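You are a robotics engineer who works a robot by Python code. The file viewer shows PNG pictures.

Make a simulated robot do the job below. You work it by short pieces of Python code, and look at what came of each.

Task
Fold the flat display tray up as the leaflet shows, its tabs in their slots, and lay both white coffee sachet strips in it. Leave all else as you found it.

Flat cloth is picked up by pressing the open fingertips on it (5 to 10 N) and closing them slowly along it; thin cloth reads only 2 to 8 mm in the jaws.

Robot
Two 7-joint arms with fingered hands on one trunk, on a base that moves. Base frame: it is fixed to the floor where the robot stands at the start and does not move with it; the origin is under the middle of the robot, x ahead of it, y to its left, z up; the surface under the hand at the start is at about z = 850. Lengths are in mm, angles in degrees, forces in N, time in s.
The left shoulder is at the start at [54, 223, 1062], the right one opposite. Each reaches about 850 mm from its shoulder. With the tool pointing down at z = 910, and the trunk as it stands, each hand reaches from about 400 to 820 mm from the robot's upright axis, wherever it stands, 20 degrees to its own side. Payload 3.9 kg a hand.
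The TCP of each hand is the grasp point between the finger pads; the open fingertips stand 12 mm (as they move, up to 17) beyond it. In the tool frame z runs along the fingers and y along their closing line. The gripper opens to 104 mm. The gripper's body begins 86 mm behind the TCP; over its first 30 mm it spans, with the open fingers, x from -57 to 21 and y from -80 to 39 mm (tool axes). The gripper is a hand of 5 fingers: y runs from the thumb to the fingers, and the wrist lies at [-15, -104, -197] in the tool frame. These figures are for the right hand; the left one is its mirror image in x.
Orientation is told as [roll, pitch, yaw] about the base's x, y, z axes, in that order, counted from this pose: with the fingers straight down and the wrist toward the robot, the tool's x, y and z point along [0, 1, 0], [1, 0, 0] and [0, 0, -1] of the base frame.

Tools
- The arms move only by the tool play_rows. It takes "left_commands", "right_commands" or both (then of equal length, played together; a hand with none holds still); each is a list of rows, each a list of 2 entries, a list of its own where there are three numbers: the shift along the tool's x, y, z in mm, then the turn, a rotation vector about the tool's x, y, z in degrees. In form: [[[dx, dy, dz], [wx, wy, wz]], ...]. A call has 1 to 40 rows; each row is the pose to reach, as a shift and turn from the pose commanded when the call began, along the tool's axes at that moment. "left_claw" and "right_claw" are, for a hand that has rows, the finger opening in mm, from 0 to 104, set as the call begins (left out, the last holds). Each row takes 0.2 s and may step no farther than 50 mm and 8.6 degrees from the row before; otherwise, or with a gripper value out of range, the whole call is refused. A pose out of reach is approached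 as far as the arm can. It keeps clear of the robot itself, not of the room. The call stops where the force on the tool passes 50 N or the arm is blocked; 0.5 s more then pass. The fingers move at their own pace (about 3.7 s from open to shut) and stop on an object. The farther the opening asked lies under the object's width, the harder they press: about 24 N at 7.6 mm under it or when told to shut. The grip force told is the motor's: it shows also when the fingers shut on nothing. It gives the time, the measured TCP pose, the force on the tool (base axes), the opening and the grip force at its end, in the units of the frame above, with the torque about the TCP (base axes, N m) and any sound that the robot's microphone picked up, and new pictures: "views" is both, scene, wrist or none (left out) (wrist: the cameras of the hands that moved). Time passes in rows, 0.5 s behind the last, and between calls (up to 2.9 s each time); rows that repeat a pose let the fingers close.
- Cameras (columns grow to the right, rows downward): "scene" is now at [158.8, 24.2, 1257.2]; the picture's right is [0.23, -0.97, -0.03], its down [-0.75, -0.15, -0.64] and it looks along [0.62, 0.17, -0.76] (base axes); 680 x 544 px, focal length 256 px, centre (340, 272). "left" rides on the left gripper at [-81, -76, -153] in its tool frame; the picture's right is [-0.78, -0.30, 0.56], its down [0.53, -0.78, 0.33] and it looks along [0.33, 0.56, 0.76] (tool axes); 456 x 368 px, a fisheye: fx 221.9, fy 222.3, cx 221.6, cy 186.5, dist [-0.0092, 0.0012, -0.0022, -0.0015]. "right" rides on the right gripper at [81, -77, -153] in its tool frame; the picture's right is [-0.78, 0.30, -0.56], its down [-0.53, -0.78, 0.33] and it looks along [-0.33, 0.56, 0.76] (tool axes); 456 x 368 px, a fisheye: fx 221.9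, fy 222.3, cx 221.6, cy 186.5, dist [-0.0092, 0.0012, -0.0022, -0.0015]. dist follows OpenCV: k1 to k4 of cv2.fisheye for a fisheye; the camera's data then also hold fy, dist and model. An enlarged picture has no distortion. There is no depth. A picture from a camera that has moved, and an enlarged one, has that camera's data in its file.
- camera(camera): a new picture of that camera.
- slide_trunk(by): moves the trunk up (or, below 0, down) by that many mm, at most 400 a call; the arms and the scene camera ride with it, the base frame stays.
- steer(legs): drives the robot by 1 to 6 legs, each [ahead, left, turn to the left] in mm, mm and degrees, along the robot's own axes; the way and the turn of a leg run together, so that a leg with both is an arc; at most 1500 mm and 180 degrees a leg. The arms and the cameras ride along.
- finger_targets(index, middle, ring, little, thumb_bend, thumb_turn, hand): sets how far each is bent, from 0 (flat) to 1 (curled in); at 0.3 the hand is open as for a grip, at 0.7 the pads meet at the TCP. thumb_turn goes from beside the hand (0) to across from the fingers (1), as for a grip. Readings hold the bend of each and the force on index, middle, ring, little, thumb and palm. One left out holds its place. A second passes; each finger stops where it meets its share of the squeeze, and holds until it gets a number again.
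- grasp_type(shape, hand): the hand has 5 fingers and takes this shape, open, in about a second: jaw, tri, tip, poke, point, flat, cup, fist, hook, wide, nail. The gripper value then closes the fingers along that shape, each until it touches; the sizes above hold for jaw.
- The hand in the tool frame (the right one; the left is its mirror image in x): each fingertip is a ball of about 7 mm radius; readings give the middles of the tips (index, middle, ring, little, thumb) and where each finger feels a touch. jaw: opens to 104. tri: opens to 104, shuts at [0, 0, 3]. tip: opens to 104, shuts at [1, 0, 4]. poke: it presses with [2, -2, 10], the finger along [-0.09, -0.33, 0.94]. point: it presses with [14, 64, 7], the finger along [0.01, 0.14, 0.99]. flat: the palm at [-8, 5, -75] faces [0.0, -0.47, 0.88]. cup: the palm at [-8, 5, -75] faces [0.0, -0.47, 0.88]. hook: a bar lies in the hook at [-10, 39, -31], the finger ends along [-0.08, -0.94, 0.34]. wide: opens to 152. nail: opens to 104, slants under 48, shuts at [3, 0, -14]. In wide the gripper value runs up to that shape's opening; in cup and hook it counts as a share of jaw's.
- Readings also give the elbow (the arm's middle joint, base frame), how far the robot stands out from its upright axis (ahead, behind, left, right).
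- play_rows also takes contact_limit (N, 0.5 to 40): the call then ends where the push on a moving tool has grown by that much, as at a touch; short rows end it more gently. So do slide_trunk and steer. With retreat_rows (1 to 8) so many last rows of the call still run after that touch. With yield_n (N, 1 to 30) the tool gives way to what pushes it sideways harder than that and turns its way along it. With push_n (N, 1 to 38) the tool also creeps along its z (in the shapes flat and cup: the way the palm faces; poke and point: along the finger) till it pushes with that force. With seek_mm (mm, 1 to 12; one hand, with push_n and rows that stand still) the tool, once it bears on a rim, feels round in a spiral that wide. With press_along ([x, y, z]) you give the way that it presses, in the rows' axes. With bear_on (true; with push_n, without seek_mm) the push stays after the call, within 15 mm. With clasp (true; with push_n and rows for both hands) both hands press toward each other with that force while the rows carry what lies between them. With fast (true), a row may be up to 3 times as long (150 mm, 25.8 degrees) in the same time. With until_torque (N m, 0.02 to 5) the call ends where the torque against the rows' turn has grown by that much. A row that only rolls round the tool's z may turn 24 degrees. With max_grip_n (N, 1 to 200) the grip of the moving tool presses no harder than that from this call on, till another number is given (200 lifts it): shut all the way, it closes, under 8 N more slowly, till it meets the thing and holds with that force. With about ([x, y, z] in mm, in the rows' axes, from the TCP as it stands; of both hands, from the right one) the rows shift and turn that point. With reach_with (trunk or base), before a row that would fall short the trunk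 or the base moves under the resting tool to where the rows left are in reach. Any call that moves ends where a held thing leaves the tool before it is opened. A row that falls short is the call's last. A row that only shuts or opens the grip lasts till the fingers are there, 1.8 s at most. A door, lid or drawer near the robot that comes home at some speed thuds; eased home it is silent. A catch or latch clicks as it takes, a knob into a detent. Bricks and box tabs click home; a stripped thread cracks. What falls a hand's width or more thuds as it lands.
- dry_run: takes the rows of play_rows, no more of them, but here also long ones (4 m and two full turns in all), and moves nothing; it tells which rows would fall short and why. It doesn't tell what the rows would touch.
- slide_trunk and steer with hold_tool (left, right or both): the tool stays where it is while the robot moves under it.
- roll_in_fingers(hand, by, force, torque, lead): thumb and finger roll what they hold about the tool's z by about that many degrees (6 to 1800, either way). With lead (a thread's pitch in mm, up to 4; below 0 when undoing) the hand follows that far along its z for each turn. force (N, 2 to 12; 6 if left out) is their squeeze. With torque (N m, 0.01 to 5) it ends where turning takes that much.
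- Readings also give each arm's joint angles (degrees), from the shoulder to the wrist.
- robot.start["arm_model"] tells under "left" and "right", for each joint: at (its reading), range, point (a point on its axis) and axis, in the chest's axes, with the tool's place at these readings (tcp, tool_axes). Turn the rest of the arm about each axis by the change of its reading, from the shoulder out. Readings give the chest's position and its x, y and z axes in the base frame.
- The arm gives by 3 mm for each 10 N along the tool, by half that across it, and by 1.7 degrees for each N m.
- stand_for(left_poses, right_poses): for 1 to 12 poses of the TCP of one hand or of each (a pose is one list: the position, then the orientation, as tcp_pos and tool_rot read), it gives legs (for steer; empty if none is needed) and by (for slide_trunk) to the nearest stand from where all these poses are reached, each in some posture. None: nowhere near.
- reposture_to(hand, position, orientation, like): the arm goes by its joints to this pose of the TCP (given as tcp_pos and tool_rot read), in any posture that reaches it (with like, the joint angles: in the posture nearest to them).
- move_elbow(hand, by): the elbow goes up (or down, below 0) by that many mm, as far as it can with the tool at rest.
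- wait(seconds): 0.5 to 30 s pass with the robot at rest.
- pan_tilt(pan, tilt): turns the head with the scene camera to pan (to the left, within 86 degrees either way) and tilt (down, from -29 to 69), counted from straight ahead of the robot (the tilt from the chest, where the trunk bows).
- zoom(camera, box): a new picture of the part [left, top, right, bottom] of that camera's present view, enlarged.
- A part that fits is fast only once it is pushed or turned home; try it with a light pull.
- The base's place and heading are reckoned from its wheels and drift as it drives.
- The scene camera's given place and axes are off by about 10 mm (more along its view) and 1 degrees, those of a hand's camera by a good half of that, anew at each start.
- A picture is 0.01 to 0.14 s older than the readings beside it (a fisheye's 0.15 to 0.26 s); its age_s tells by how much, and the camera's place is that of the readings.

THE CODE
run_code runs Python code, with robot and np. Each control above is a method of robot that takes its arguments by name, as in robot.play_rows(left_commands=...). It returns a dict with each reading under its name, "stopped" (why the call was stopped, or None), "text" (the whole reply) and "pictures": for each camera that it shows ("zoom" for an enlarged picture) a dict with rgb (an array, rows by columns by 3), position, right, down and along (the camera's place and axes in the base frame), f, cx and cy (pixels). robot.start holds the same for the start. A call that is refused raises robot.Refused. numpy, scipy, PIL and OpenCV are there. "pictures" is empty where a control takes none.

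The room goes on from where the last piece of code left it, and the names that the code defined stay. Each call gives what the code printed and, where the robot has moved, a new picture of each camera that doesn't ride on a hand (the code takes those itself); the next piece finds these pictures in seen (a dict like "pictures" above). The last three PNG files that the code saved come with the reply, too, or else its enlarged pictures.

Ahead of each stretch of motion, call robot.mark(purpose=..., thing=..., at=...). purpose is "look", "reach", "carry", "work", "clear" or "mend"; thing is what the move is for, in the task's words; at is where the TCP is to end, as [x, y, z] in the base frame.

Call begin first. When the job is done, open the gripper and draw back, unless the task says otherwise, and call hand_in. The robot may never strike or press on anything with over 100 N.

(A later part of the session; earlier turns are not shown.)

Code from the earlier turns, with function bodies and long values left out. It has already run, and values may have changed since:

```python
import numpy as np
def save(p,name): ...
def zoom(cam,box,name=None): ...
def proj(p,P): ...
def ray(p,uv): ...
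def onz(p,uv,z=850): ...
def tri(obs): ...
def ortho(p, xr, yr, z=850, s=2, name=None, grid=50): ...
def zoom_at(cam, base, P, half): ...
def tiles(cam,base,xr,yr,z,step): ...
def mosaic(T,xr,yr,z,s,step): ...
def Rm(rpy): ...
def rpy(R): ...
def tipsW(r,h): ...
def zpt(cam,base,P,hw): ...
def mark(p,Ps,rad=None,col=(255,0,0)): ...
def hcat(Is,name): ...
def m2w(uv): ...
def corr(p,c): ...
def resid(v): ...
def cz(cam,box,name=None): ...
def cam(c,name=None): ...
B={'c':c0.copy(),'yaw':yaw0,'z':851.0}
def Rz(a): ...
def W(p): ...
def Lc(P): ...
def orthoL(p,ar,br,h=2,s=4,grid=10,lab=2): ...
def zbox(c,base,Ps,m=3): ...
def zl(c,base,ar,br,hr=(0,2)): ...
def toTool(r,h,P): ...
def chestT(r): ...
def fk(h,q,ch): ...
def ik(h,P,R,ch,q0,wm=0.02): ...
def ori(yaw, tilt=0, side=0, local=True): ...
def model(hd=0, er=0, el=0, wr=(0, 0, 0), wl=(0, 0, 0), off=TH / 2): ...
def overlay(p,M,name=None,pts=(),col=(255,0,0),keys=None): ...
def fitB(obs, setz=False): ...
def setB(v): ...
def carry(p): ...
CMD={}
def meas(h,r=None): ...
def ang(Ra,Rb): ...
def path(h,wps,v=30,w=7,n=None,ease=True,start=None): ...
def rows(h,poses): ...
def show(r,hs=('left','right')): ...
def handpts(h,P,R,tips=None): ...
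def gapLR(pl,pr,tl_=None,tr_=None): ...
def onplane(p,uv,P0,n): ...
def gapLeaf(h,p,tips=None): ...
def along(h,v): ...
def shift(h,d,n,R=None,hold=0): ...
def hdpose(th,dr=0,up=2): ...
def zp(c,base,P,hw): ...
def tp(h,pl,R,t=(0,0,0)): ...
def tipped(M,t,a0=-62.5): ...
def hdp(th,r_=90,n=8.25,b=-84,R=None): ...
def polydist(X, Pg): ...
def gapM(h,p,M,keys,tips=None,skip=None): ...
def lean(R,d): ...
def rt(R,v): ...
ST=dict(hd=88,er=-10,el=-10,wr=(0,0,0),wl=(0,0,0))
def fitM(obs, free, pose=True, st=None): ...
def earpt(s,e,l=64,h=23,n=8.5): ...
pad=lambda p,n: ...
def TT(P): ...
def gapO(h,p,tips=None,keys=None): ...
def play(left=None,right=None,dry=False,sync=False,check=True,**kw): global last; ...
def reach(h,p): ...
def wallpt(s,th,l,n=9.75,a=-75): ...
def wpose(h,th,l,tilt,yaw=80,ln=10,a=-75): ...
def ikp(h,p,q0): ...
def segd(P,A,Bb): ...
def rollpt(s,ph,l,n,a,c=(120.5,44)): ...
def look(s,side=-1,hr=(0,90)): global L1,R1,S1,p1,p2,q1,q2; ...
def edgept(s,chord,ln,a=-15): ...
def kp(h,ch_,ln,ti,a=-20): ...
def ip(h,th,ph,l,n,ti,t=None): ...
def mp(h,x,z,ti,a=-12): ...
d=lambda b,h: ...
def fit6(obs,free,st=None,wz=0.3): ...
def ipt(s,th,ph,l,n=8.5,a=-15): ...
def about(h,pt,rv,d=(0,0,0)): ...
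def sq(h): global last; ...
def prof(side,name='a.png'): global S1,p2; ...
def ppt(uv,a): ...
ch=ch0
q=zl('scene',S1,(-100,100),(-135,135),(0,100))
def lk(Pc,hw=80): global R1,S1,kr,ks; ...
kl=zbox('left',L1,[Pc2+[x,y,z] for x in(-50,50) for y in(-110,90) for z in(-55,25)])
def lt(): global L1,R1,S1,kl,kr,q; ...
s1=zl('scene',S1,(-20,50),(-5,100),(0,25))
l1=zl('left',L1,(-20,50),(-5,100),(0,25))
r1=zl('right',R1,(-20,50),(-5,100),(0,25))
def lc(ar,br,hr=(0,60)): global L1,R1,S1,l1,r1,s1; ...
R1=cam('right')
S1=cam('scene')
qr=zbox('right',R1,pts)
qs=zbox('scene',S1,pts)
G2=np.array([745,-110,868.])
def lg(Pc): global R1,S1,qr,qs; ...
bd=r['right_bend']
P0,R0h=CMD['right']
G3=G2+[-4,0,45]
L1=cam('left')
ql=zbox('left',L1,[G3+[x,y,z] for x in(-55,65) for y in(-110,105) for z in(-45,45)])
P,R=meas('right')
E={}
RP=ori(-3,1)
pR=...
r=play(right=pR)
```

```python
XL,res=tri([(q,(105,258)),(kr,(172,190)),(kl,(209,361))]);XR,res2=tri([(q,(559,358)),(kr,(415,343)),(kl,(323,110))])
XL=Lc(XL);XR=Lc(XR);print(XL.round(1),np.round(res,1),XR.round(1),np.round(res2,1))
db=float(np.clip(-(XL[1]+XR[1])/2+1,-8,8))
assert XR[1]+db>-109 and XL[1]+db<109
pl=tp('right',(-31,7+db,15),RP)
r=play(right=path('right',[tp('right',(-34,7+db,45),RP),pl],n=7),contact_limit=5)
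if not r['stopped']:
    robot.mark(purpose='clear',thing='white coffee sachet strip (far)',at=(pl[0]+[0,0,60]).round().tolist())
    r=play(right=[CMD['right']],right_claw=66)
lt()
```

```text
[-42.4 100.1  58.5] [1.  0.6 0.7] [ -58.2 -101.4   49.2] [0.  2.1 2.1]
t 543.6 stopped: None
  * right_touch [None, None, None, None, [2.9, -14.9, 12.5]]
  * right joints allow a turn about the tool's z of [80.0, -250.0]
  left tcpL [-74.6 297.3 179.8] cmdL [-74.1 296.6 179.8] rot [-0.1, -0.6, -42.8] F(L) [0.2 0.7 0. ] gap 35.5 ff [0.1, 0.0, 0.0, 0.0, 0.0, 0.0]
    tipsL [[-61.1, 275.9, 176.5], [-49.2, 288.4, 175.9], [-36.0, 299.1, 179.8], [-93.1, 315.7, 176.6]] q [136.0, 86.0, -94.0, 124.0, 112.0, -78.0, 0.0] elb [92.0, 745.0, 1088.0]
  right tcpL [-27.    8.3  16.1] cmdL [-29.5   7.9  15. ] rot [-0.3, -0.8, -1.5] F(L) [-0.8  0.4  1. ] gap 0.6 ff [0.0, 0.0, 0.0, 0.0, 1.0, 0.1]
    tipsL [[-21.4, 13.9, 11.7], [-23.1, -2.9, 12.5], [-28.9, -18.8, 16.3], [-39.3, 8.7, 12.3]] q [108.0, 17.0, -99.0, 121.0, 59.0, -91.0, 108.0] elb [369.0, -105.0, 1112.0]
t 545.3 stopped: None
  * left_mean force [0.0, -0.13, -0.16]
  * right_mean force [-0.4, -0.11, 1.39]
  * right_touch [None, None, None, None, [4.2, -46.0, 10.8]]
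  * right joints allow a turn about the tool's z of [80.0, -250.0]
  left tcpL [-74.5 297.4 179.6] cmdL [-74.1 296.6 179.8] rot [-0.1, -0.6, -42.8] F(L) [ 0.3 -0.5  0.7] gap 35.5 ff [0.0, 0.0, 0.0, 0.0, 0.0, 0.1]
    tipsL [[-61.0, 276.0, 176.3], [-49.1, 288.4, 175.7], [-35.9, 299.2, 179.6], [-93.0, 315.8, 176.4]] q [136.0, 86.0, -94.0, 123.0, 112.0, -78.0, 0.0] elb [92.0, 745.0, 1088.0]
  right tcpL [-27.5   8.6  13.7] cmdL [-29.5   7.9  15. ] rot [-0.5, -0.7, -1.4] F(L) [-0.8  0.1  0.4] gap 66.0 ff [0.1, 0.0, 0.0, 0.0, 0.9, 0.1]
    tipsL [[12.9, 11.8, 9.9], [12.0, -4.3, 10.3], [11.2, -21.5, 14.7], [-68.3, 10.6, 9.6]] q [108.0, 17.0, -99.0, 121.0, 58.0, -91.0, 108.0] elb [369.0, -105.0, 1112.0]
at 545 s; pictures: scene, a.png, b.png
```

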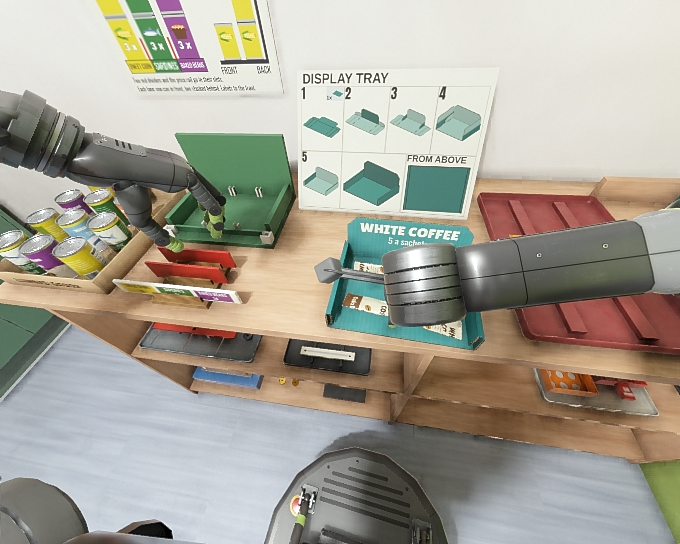

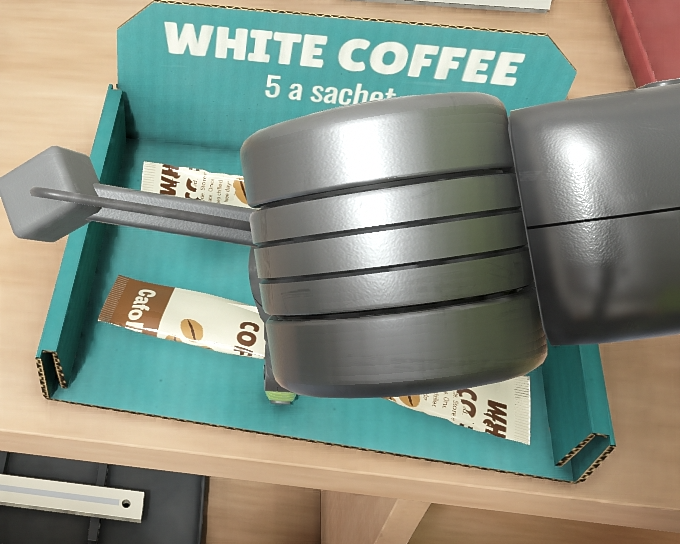

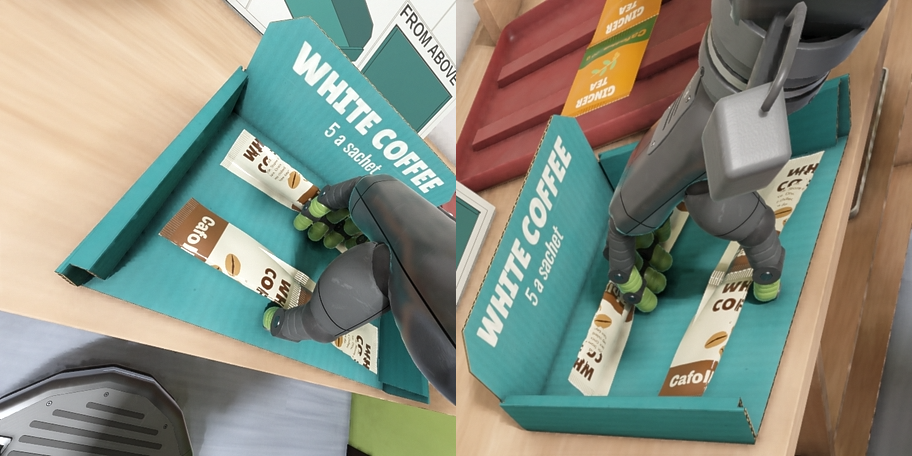

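```python
P0,R0h=CMD['right']
e=(np.array([440,40,1000.]),ori(10,local=False))
pR=path('right',[(P0+[-3,0,45],R0h),(P0+[-2,-25,100],R0h),e],v=22)
r=play(right=pR)
lt()
orthoL(q,(-100,100),(-130,130),h=8,s=3,grid=20,lab=1).save('c.png')
```

```text
t 549.1 stopped: None
  * right joints allow a turn about the tool's z of [140.0, -210.0]
  left tcpL [-74.7 297.  179.7] cmdL [-74.1 296.6 179.8] rot [-0.1, -0.6, -42.8] F(L) [ 0.9  0.4 -0.5] gap 35.5 ff [0.1, 0.0, 0.1, 0.1, 0.0, 0.1]
    tipsL [[-61.2, 275.6, 176.4], [-49.4, 288.1, 175.8], [-36.1, 298.8, 179.7], [-93.2, 315.4, 176.5]] q [136.0, 86.0, -94.0, 124.0, 112.0, -78.0, 0.0] elb [93.0, 744.0, 1093.0]
  right tcpL [ -17.1 -153.1  148.5] cmdL [ -19.2 -155.5  149.8] rot [-0.2, 0.4, 9.7] F(L) [0.5 0.2 1.1] gap 64.8 ff [0.0, 0.0, 0.0, 0.1, 0.0, 0.1]
    tipsL [[21.9, -142.1, 144.0], [24.2, -158.1, 144.3], [26.7, -175.2, 148.6], [-57.6, -158.9, 145.2]] q [117.0, 52.0, -82.0, 126.0, 79.0, -86.0, 65.0] elb [258.0, -274.0, 1137.0]
at 549 s; pictures: scene, a.png, b.png, c.png
```

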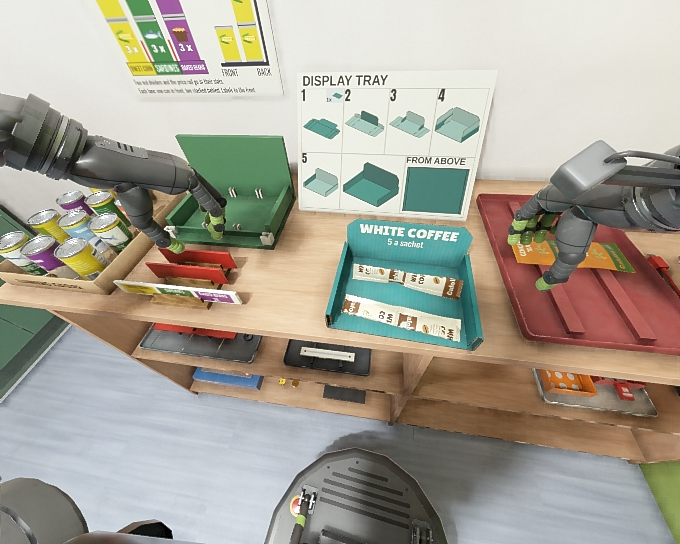

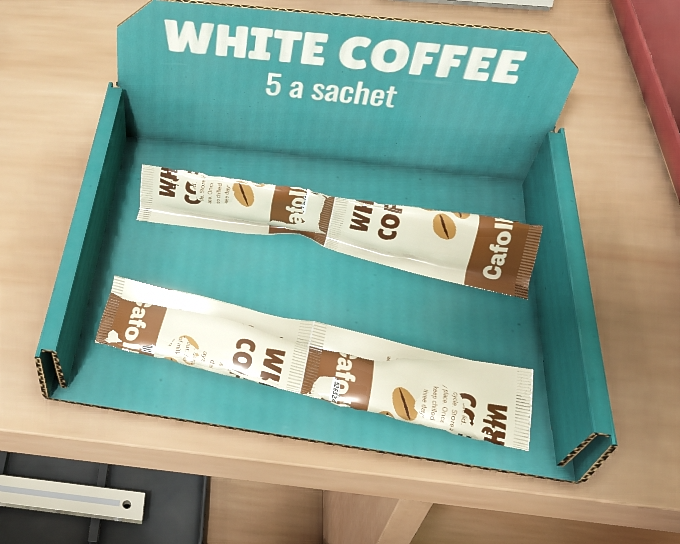

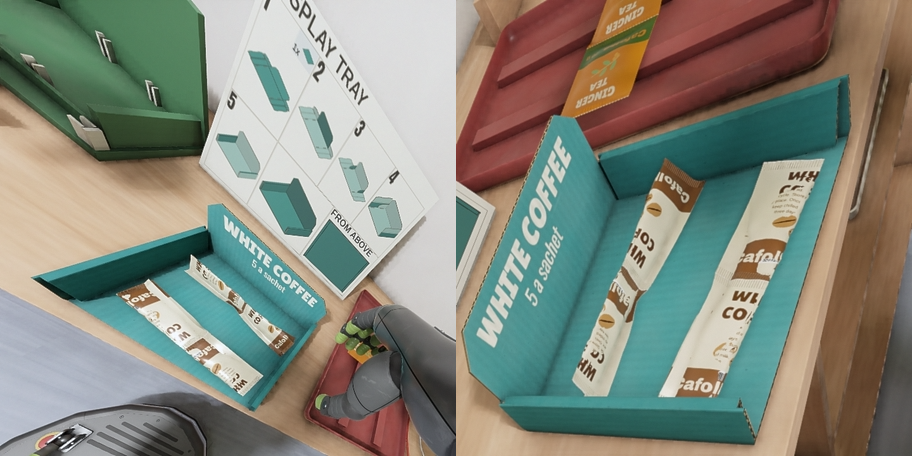

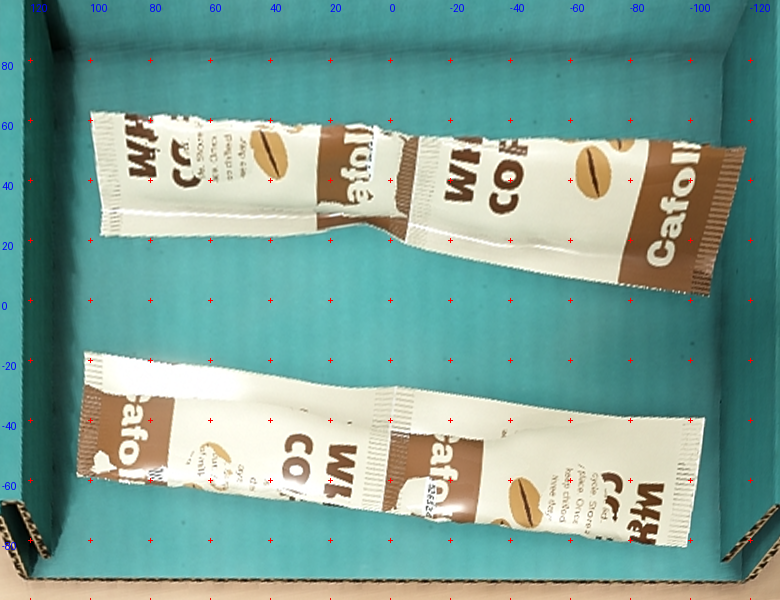

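```python
for n_,o in [('1 R ridge',[(q,(543,226)),(kl,(210,158)),(kr,(294,339))]),('1 L ridge',[(q,(141,165)),(kl,(116,380)),(kr,(192,254))]),('1 R near',[(q,(528,298)),(kl,(249,181)),(kr,(282,356))]),('2 R front',[(q,(529,451)),(kl,(368,159)),(kr,(245,397))]),('2 R back',[(q,(533,368)),(kl,(308,162)),(kr,(263,376))]),('2 L back',[(q,(115,276)),(kr,(149,278))]),('2 L front',[(q,(94,342)),(kr,(115,294))])]:
    X,res=tri(o);print(n_,Lc(X).round(1),np.round(res,1))
hcat([overlay(zl('right',R1,(-88,0),(105,120),(0,15)),{}),overlay(zl('right',R1,(0,88),(105,120),(0,15)),{}),overlay(zl('left',L1,(-88,88),(-120,-105),(0,15)),{})],'a.png')
hcat([overlay(zl('scene',S1,(15,55),(-35,25),(0,35)),{}),overlay(zl('scene',S1,(-75,-25),(-30,30),(0,15)),{})],'b.png')
hcat([overlay(zl('right',R1,(0,60),(-110,100),(0,35)),{}),overlay(zl('left',L1,(0,60),(-110,100),(0,35)),{}),overlay(zl('left',L1,(-85,-15),(-110,100),(0,20)),{})],'c.png')
```

```text
1 R ridge [  30.6 -106.6   34.3] [2.8 3.4 5.7]
1 L ridge [39.5 95.9 34.6] [0.9 0.9 1.4]
1 R near [   6.9 -109.1    2.3] [0.5 1.7 2. ]
2 R front [ -79.1 -102.6    1.2] [1.3 0.7 1. ]
2 R back [ -40.8 -104.1   10.3] [0.7 0.8 0.1]
2 L back [-20.1 101.3  13.6] [1.1 1.1]
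2 L front [-58.  105.    6.9] [0. 0.]
at 549 s; pictures: a.png, b.png, c.png
```

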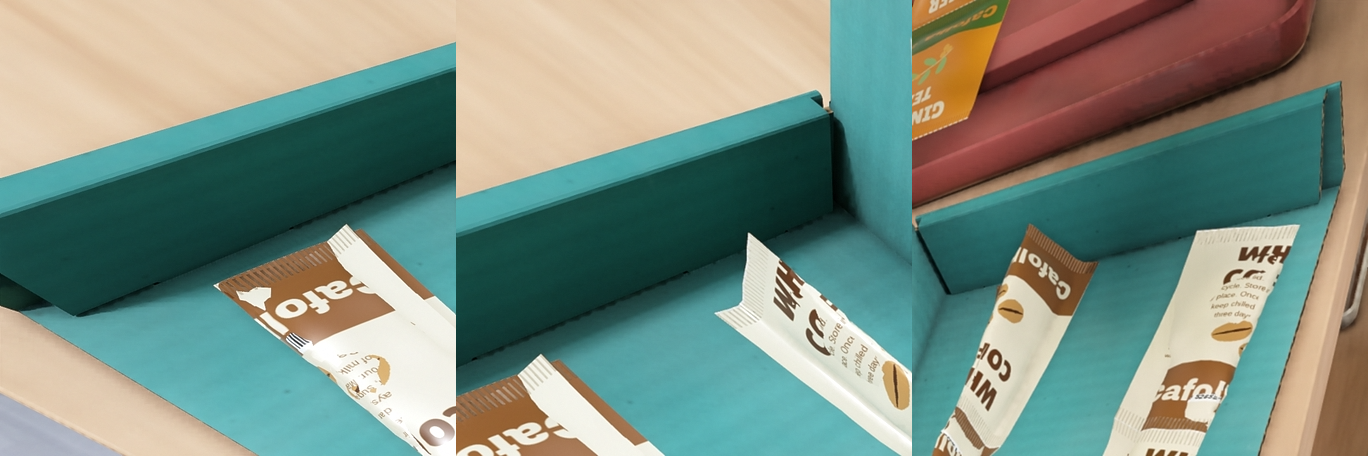

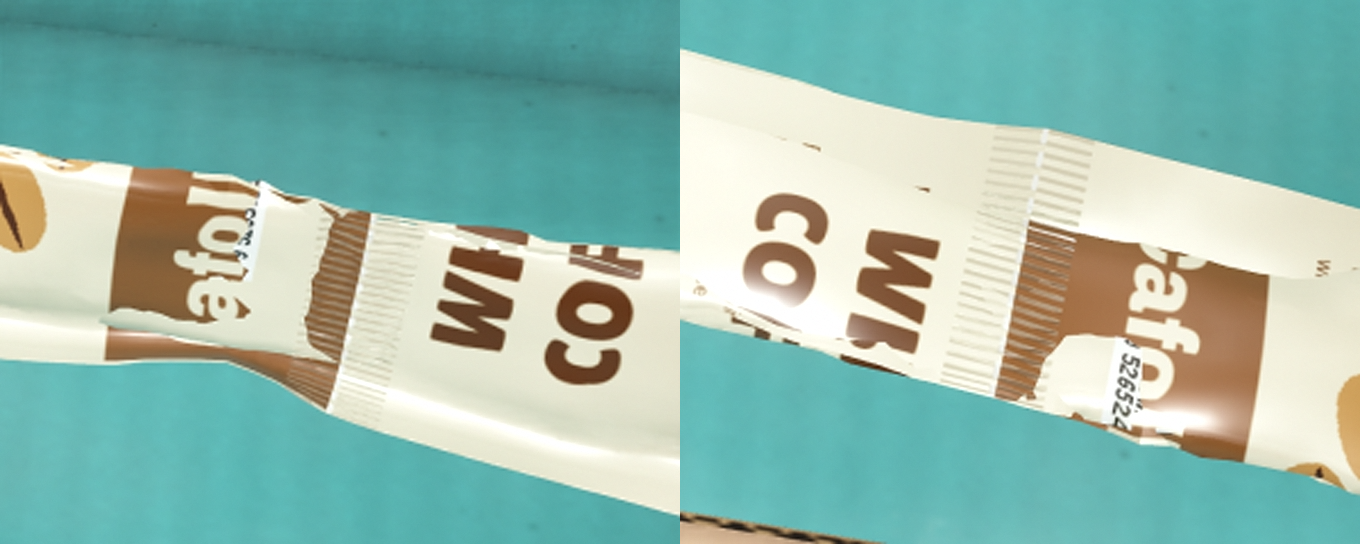

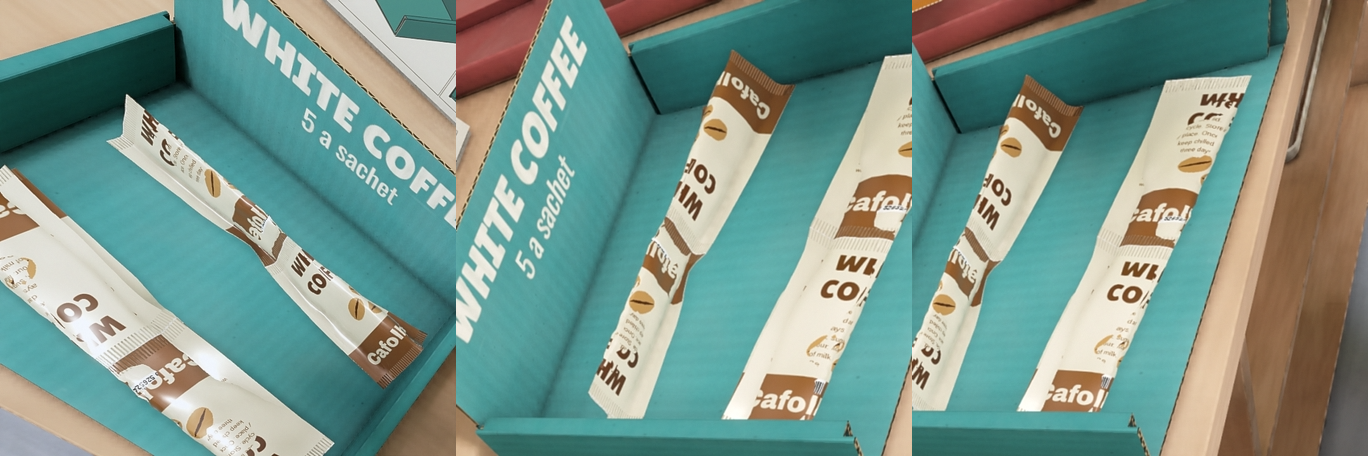

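```python
v=fitB([(q,(49,397),(-89.7,121.5,2.5)),(q,(578,481),(-89.7,-121.5,2.5))])
robot.mark(purpose='mend',thing='white coffee sachet strip (rear), laying its pleat flat',at=W((-17,-14,14)).round().tolist())
last=r=robot.grasp_type(shape='poke',hand='right');show(r,['right'])
TPK=np.array(r['right_fingertips']);print(TPK)
RK=ori(15,25)
for a_ in (22,-16):
    p=tp('right',(a_,-14,14),RK,TPK[0]);A,ra=handpts('right',*p,TPK);A=Lc(A)
    print(reach('right',p),Lc(p[0]+TPK@p[1].T).round().tolist())
    qq,e_=ikp('right',p,np.array(r['right_joint angles']));print(qq.round(),e_,fk('right',qq,ch)[2].round().tolist())
play(right=[tp('right',(22,-14,40),RK,TPK[0]),tp('right',(22,-14,14),RK,TPK[0]),tp('right',(-16,-14,14),RK,TPK[0])],dry=True)
```

```text
fit [453.93 196.15   1.7  850.2 ] rms 0.2842532225509306
t 550.7 stopped: None
  right tcpL [ -17.4 -152.9  148.6] cmdL [ -19.2 -155.5  149.8] rot [-0.4, 0.3, 9.8] F(L) [ 0.9 -0.2  0. ] gap 0.0 ff [0.0, 0.1, 0.0, 0.0, 0.0, 0.0]
    tipsL [[-10.5, -149.8, 143.4], [-19.5, -162.1, 193.3], [-19.9, -178.4, 198.8], [-18.6, -142.6, 186.3]] q [117.0, 52.0, -82.0, 126.0, 79.0, -86.0, 65.0] elb [258.0, -274.0, 1137.0]
[[  2.1   7.2   5.1]
 [ -9.2  -3.6 -44.6]
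 [-25.3  -6.3 -50. ]
 [-37.9  -8.4 -55.7]
 [ 10.1   0.  -37.8]]
296 [[23.0, -15.0, 14.0], [-3.0, -34.0, 54.0], [-4.0, -50.0, 58.0], [-5.0, -64.0, 63.0], [-2.0, -13.0, 50.0]]
[ 91.  33. -96. 132.  16. -82.  90.] 0.0007755807582381897 [[52.0, 40.0, 1062.0], [51.0, -29.0, 1062.0], [133.0, -82.0, 1051.0], [335.0, -189.0, 1022.0], [339.0, -91.0, 1013.0], [304.0, 111.0, 1000.0], [351.0, 125.0, 975.0]]
264 [[-15.0, -15.0, 14.0], [-41.0, -34.0, 54.0], [-42.0, -50.0, 58.0], [-43.0, -64.0, 63.0], [-40.0, -13.0, 50.0]]
[ 91.  31. -98. 138.  15. -89.  93.] 0.0008502641052069609 [[52.0, 40.0, 1062.0], [51.0, -29.0, 1062.0], [135.0, -81.0, 1051.0], [338.0, -184.0, 1021.0], [328.0, -86.0, 1011.0], [266.0, 110.0, 1000.0], [313.0, 124.0, 975.0]]
every row is in reach
right fingertips at the last pose, as now bent (base frame): [[441.0, 181.0, 864.0], [416.0, 162.0, 905.0], [415.0, 145.0, 908.0], [415.0, 132.0, 914.0], [417.0, 182.0, 900.0]]
at 551 s; pictures: scene
```

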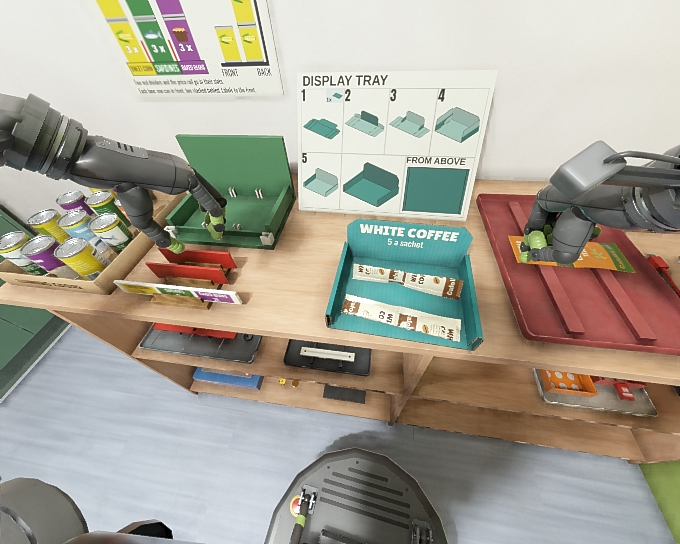

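```python
RK=ori(42,30);tk=np.array([2,3,4.])
for a_ in (22,-16):
    p=tp('right',(a_,-14,14),RK,tk);qq,e_=ikp('right',p,np.array(r['right_joint angles']));print(reach('right',p),qq.round(),round(e_,2),fk('right',qq,ch)[2][3:].round().tolist(),gapO('right',p,TPK,['red']))
hv=tp('right',(19,-14,30),RK,tk)
pR=path('right',[tp('right',(0,-70,110),ori(28,16),tk),tp('right',(14,-20,60),ori(40,28),tk),hv],v=22,w=5)
print([gapM('right',p,model(**ST),['hd','w-1_0','w-1_1'],TPK) for p in pR])
r=play(right=pR);print(r['right_fingertips'])
lc((-10,60),(-60,30),(0,50))
```

```text
316 [ 80.  48. -85. 128.  21. -42.  61.] 0.0 [[275.0, -258.0, 988.0], [312.0, -166.0, 983.0], [350.0, 35.0, 985.0], [387.0, 71.0, 963.0]] ('red', 72)
280 [ 79.  49. -87. 135.  17. -46.  65.] 0.0 [[266.0, -265.0, 986.0], [294.0, -171.0, 982.0], [312.0, 34.0, 985.0], [349.0, 69.0, 963.0]] ('red', 82)
[97, 95, 90, 85, 81, 78, 76, 76, 73, 64, 57, 53, 49, 45, 42]
t 554.1 stopped: None
  * right joints allow a turn about the tool's z of [120.0, -230.0]
  left tcpL [-74.6 297.2 179.6] cmdL [-74.1 296.6 179.8] rot [-0.1, -0.6, -42.8] F(L) [0.4 0.6 0.3] gap 35.5 ff [0.0, 0.0, 0.0, 0.1, 0.0, 0.0]
    tipsL [[-61.1, 275.8, 176.3], [-49.2, 288.3, 175.7], [-36.0, 299.0, 179.6], [-93.1, 315.6, 176.4]] q [136.0, 86.0, -94.0, 123.0, 112.0, -78.0, 0.0] elb [92.0, 743.0, 1091.0]
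  right tcpL [ 21.1 -18.3  31.5] cmdL [ 18.4 -19.4  32. ] rot [0.1, -29.4, 43.7] F(L) [ 0.3 -0.5 -0.4] gap 0.0 ff [0.0, 0.0, 0.0, 0.0, 0.1, 0.0]
    tipsL [[21.2, -15.6, 29.4], [7.4, -42.8, 70.2], [12.9, -59.6, 76.9], [-0.3, -29.3, 65.8]] q [86.0, 48.0, -89.0, 129.0, 23.0, -42.0, 64.0] elb [281.0, -256.0, 1014.0]
[[1.9, 0.6, 2.8], [-9.1, -4.1, -46.8], [-25.3, -7.0, -56.1], [-37.3, -8.7, -60.8], [6.1, -3.4, -41.3]]
at 554 s; pictures: scene, a.png, b.png
```

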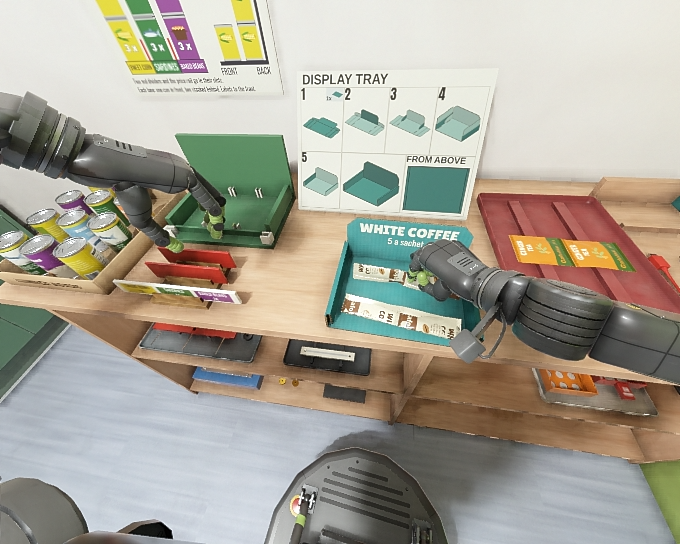

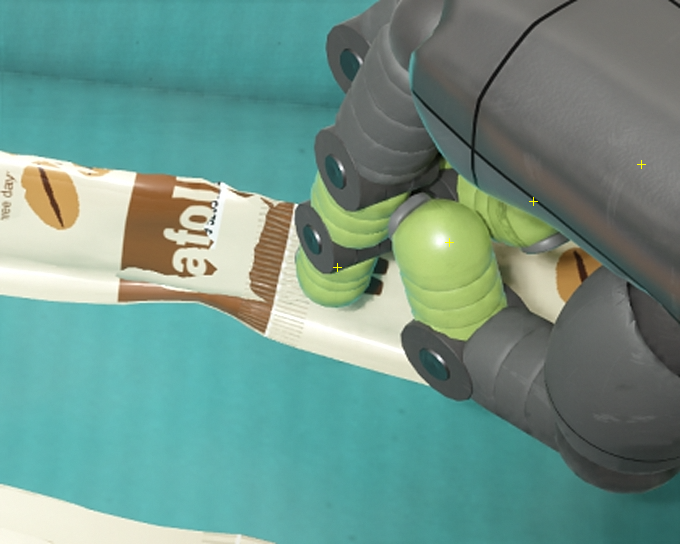

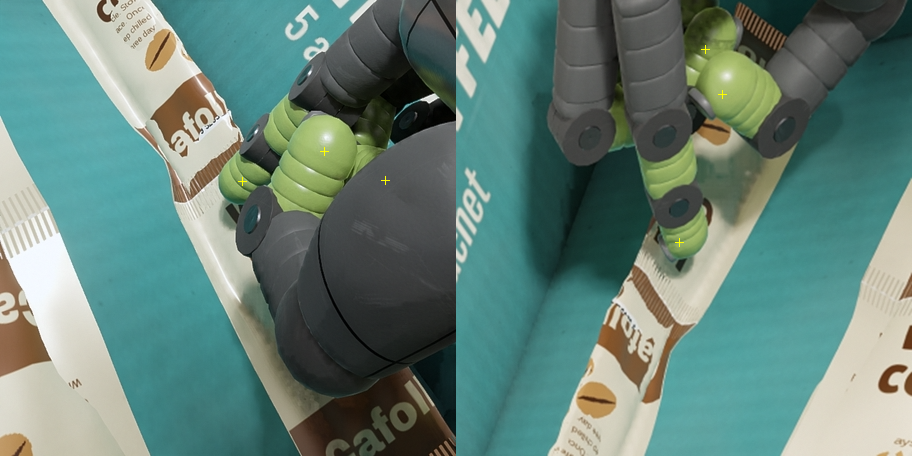

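```python
r=play(right=shift('right',(1,0,-18.5),4,hold=1),contact_limit=4)
fz=r['right_wrist_force'][2]
lc((-10,60),(-60,30),(0,50))
```

```text
t 555.3 stopped: None
  * right joints allow a turn about the tool's z of [80.0, -230.0]
  left tcpL [-74.9 297.2 179.7] cmdL [-74.1 296.6 179.8] rot [-0.1, -0.6, -42.8] F(L) [-0.1 -0.3 -0.1] gap 35.5 ff [0.0, 0.0, 0.1, 0.0, 0.0, 0.0]
    tipsL [[-61.4, 275.8, 176.4], [-49.5, 288.3, 175.8], [-36.3, 299.0, 179.7], [-93.4, 315.6, 176.5]] q [136.0, 86.0, -94.0, 123.0, 112.0, -78.0, 0.0] elb [92.0, 743.0, 1091.0]
  right tcpL [ 19.2 -18.5  13.2] cmdL [ 19.4 -19.4  13.5] rot [0.0, -29.5, 43.8] F(L) [-1.4 -0.4  1.9] gap 0.0 ff [0.1, 0.0, 0.1, 0.0, 0.0, 0.1]
    tipsL [[19.3, -15.8, 11.1], [5.4, -43.1, 51.9], [11.0, -59.9, 58.6], [-2.2, -29.5, 47.5]] q [83.0, 48.0, -89.0, 128.0, 20.0, -41.0, 64.0] elb [279.0, -256.0, 1000.0]
at 556 s; pictures: scene, a.png, b.png
```

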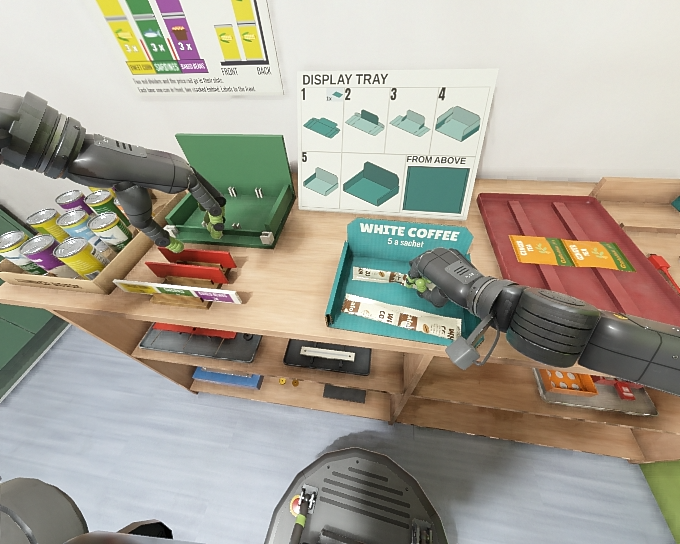

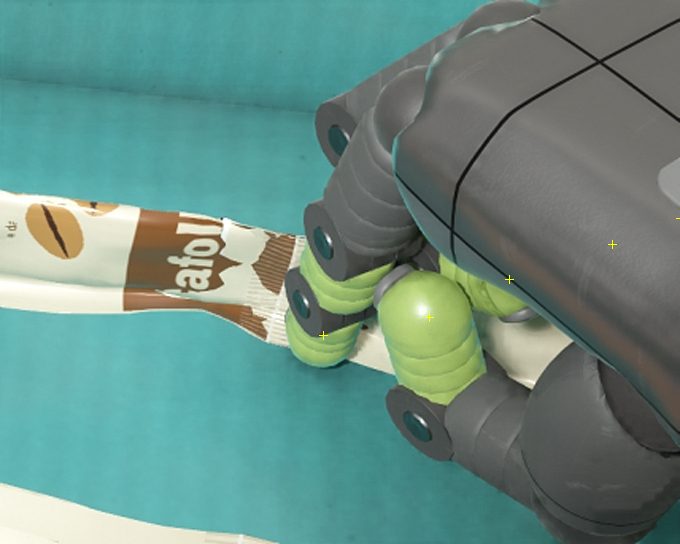

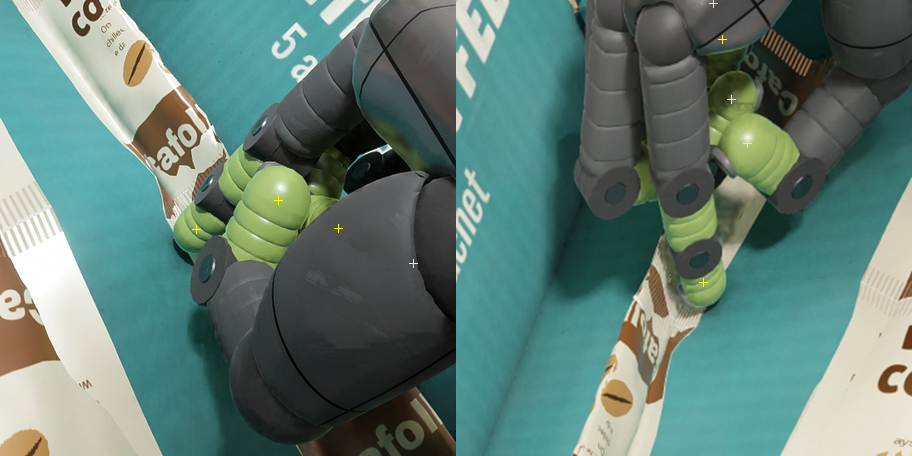

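```python
P0,R0h=CMD['right']
pR=[CMD['right']]+path('right',[(P0+Rz(B['yaw'])@[-38,0,0],R0h)],n=11)
r=play(right=pR,push_n=2.5,press_along=along('right',(0,0,-1)))
lt();orthoL(q,(-110,100),(-130,130),h=5,s=3,grid=20,lab=1).save('c.png')
```

```text
t 558.4 stopped: None
  * right_touch [[1.9, 0.5, 7.9], None, None, None, None]
  * right joints allow a turn about the tool's z of [70.0, -210.0]
  left tcpL [-74.8 297.2 179.6] cmdL [-74.1 296.6 179.8] rot [-0.1, -0.6, -42.8] F(L) [ 0.2 -0.2  0.7] gap 35.5 ff [0.1, 0.1, 0.1, 0.0, 0.0, 0.0]
    tipsL [[-61.3, 275.8, 176.3], [-49.4, 288.3, 175.7], [-36.2, 299.0, 179.6], [-93.3, 315.6, 176.4]] q [136.0, 86.0, -94.0, 123.0, 112.0, -78.0, 0.0] elb [92.0, 743.0, 1091.0]
  right tcpL [-17.6 -18.9  11.4] cmdL [-17.1 -17.9  10.4] rot [0.1, -29.4, 43.6] F(L) [1.3 1.3 2.4] gap 0.0 ff [2.7, 0.0, 0.0, 0.0, 0.0, 0.0]
    tipsL [[-16.8, -14.9, 8.9], [-31.4, -43.4, 50.1], [-25.9, -60.2, 56.8], [-39.0, -29.8, 45.7]] q [79.0, 50.0, -88.0, 135.0, 15.0, -47.0, 66.0] elb [266.0, -265.0, 987.0]
at 558 s; pictures: scene, a.png, b.png, c.png
```

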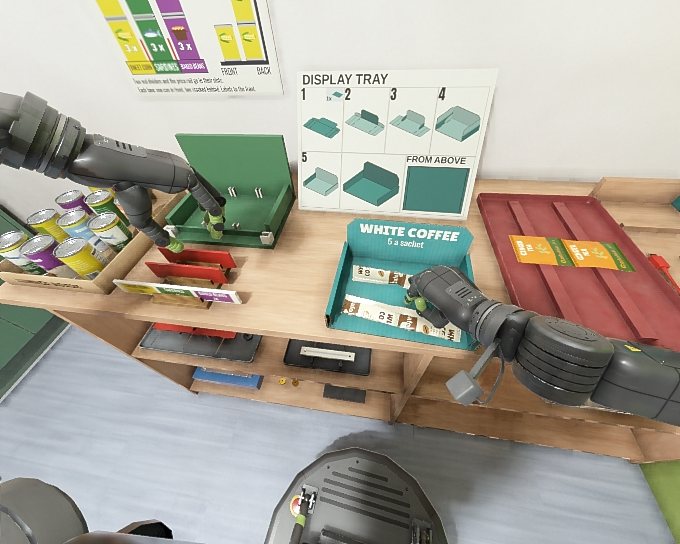

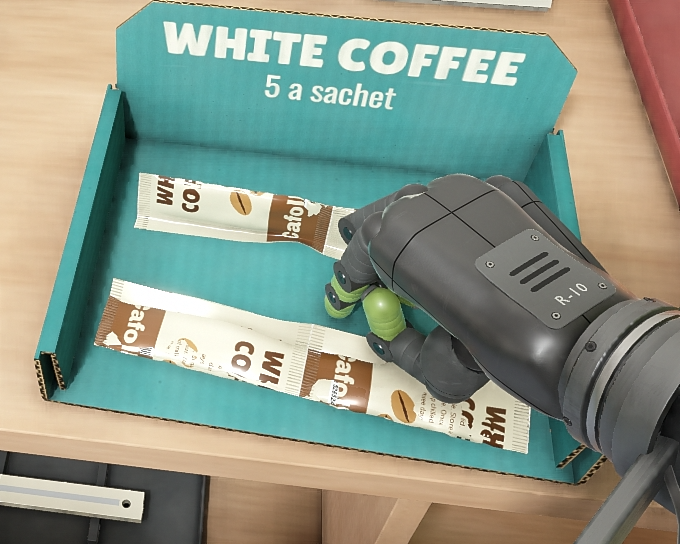

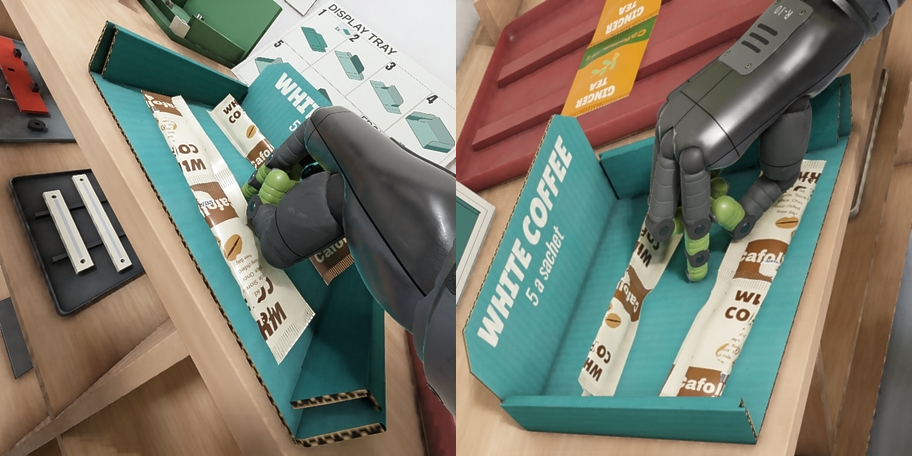

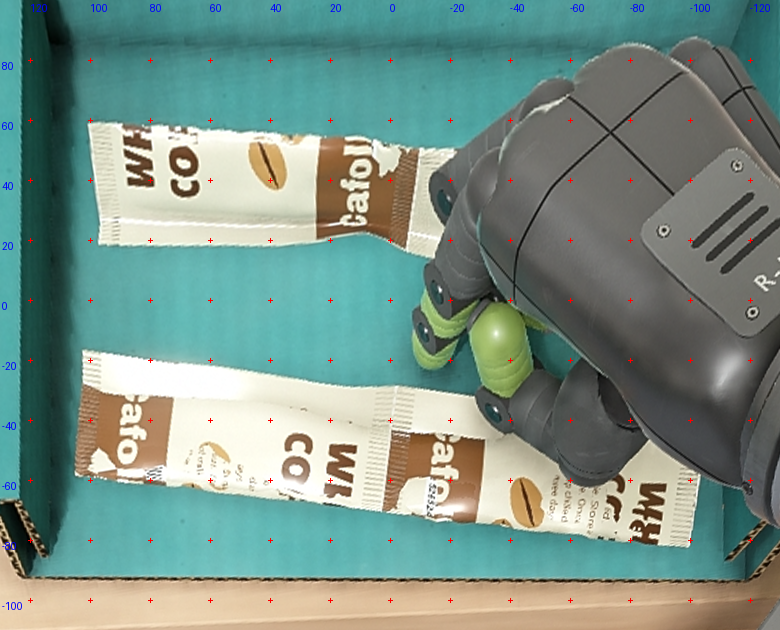

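```python
tk=np.array([1.9,0.6,2.8]);RK2=ori(20,15)
P0,R0h=CMD['right']
pR=path('right',[(P0+[0,-3,22],R0h),tp('right',(8,-45,50),ori(28,20),tk),tp('right',(29,-64,48),RK2,tk)],n=10)
dn=tp('right',(29,-64,14.5),RK2,tk)
TPK=np.array(last['right_fingertips']);print(gapM('right',dn,model(**ST),['hd','w-1_0','w-1_1','w-1_2'],TPK))
r=play(right=pR)
lc((-5,65),(-110,20),(0,55))
```

```text
21
t 560.9 stopped: None
  * right joints allow a turn about the tool's z of [100.0, -230.0]
  left tcpL [-74.4 297.4 179.6] cmdL [-74.1 296.6 179.8] rot [-0.1, -0.6, -42.8] F(L) [-0.  -0.4  0.4] gap 35.5 ff [0.0, 0.0, 0.0, 0.0, 0.1, 0.1]
    tipsL [[-60.9, 275.9, 176.3], [-49.0, 288.4, 175.7], [-35.8, 299.1, 179.6], [-92.9, 315.8, 176.4]] q [136.0, 86.0, -94.0, 123.0, 112.0, -78.0, 0.0] elb [92.0, 743.0, 1091.0]
  right tcpL [ 29.6 -66.9  48.9] cmdL [ 29.9 -67.   50.5] rot [0.0, -15.0, 22.2] F(L) [0.2 0.9 0. ] gap 0.0 ff [0.1, 0.1, 0.0, 0.0, 0.0, 0.1]
    tipsL [[29.3, -63.2, 45.1], [17.6, -81.0, 93.0], [18.4, -98.0, 101.3], [14.3, -66.0, 87.9]] q [94.0, 44.0, -84.0, 129.0, 41.0, -71.0, 69.0] elb [304.0, -242.0, 1043.0]
at 561 s; pictures: scene, a.png, b.png
```

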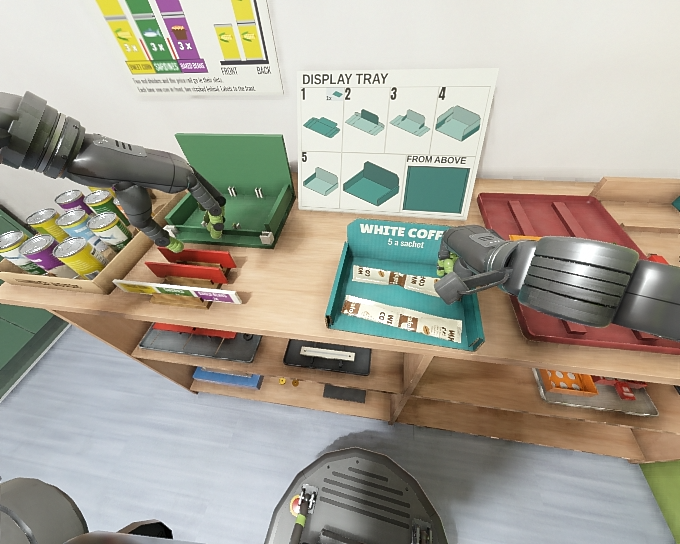

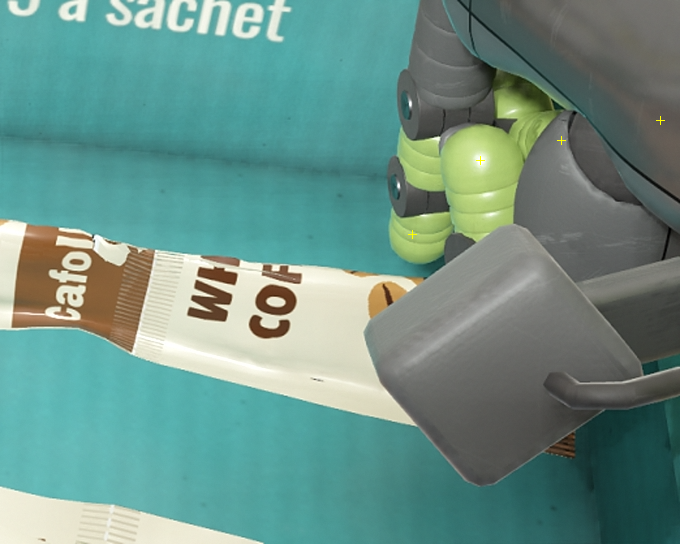

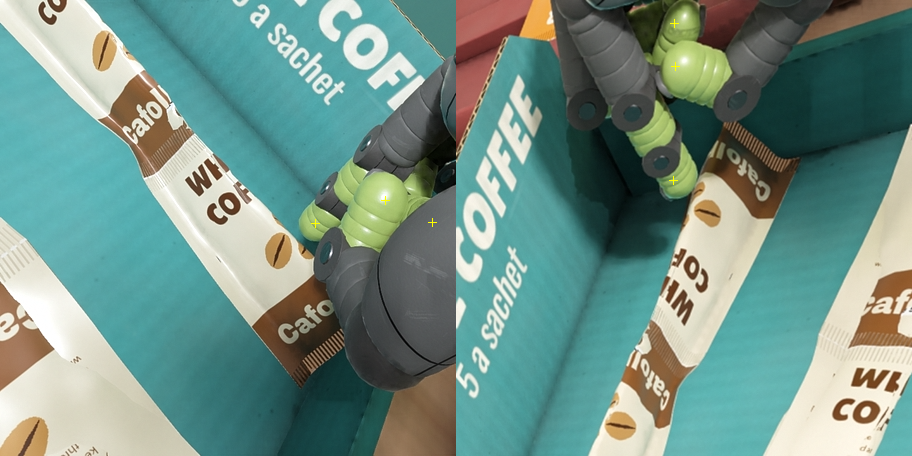

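```python
X1,res=tri([(s1,(171,252)),(r1,(195,137)),(l1,(190,317))]);print(Lc(X1).round(1),np.round(res,1))
X2,res=tri([(s1,(345,271)),(l1,(235,205))]);print(Lc(X2).round(1),np.round(res,1))
ar=float(np.clip(Lc(X2)[0]+1,26,33))
r=play(right=path('right',[tp('right',(ar,-64,38),RK2,tk),tp('right',(ar,-62,15),RK2,tk)],n=7),contact_limit=5)
lt()
```

```text
[27.9 -9.1 31.3] [1.6 1.3 0.9]
[ 17.  -48.1  44.4] [0.4 0.4]
t 563.0 stopped: None
  * right joints allow a turn about the tool's z of [100.0, -230.0]
  left tcpL [-74.8 297.3 179.7] cmdL [-74.1 296.6 179.8] rot [-0.1, -0.6, -42.8] F(L) [ 0.   0.  -0.3] gap 35.5 ff [0.1, 0.0, 0.1, 0.0, 0.0, 0.0]
    tipsL [[-61.3, 275.9, 176.4], [-49.4, 288.4, 175.8], [-36.2, 299.1, 179.7], [-93.3, 315.7, 176.5]] q [136.0, 86.0, -94.0, 123.0, 112.0, -78.0, 0.0] elb [92.0, 743.0, 1091.0]
  right tcpL [ 25.6 -66.1  16.1] cmdL [ 26.9 -65.   17.5] rot [0.0, -15.0, 22.2] F(L) [-0.5 -1.3  1.7] gap 0.0 ff [0.1, 0.1, 0.0, 0.0, 0.0, 0.1]
    tipsL [[24.4, -64.7, 13.0], [13.7, -80.2, 60.2], [14.4, -97.2, 68.5], [10.4, -65.2, 55.1]] q [89.0, 44.0, -86.0, 129.0, 35.0, -70.0, 71.0] elb [303.0, -240.0, 1023.0]
at 563 s; pictures: scene, a.png, b.png
```

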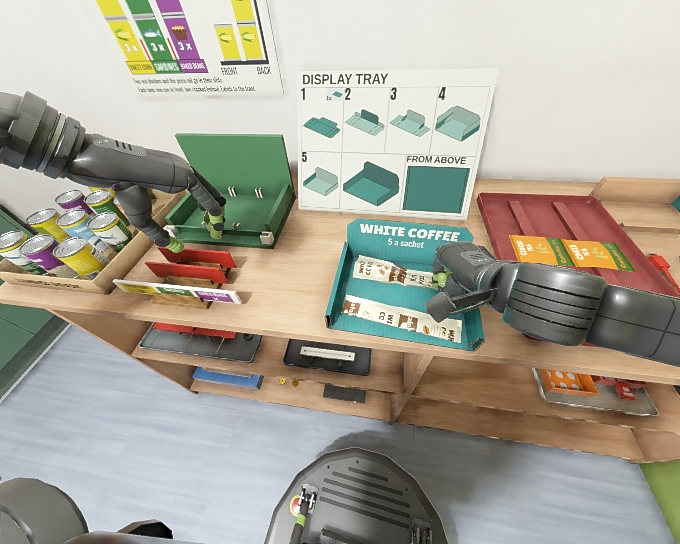

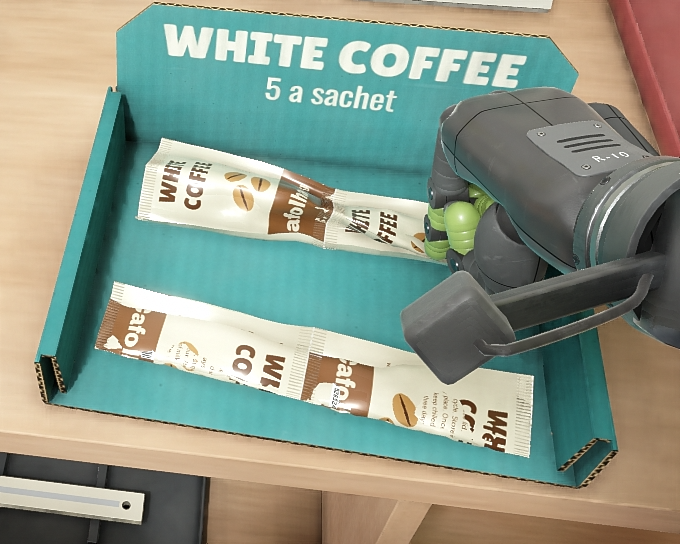

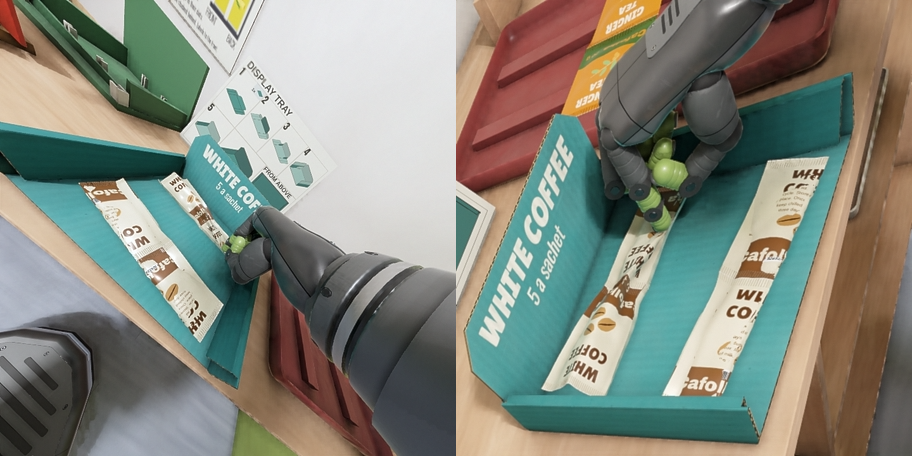

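```python
P0,R0h=CMD['right']
e=(np.array([430,10,1005.]),ori(15,5,local=False))
robot.mark(purpose='clear',thing='white coffee sachet strips and display tray',at=e[0].tolist())
r=play(right=path('right',[(P0+[-3,0,50],R0h),(P0+[-18,-30,105],R0h),e],v=22))
lt();orthoL(q,(-120,100),(-130,130),h=5,s=3,grid=20,lab=1).save('c.png')
```

```text
t 566.6 stopped: None
  * right joints allow a turn about the tool's z of [140.0, -220.0]
  left tcpL [-74.9 296.8 179.8] cmdL [-74.1 296.6 179.8] rot [-0.1, -0.6, -42.8] F(L) [-0.1 -0.2  0.1] gap 35.5 ff [0.0, 0.0, 0.0, 0.0, 0.0, 0.0]
    tipsL [[-61.4, 275.4, 176.5], [-49.6, 287.9, 175.9], [-36.3, 298.6, 179.8], [-93.4, 315.2, 176.6]] q [136.0, 86.0, -94.0, 124.0, 112.0, -78.0, 0.0] elb [91.0, 742.0, 1088.0]
  right tcpL [ -32.8 -185.8  153.6] cmdL [ -30.2 -185.2  154.8] rot [-0.2, -4.9, 15.3] F(L) [0.6 0.1 0.7] gap 0.0 ff [0.0, 0.1, 0.0, 0.0, 0.0, 0.0]
    tipsL [[-33.4, -183.8, 150.4], [-38.6, -196.3, 199.9], [-38.4, -212.9, 209.0], [-40.9, -181.3, 194.4]] q [108.0, 62.0, -72.0, 132.0, 77.0, -83.0, 56.0] elb [217.0, -310.0, 1097.0]
at 567 s; pictures: scene, a.png, b.png, c.png
```

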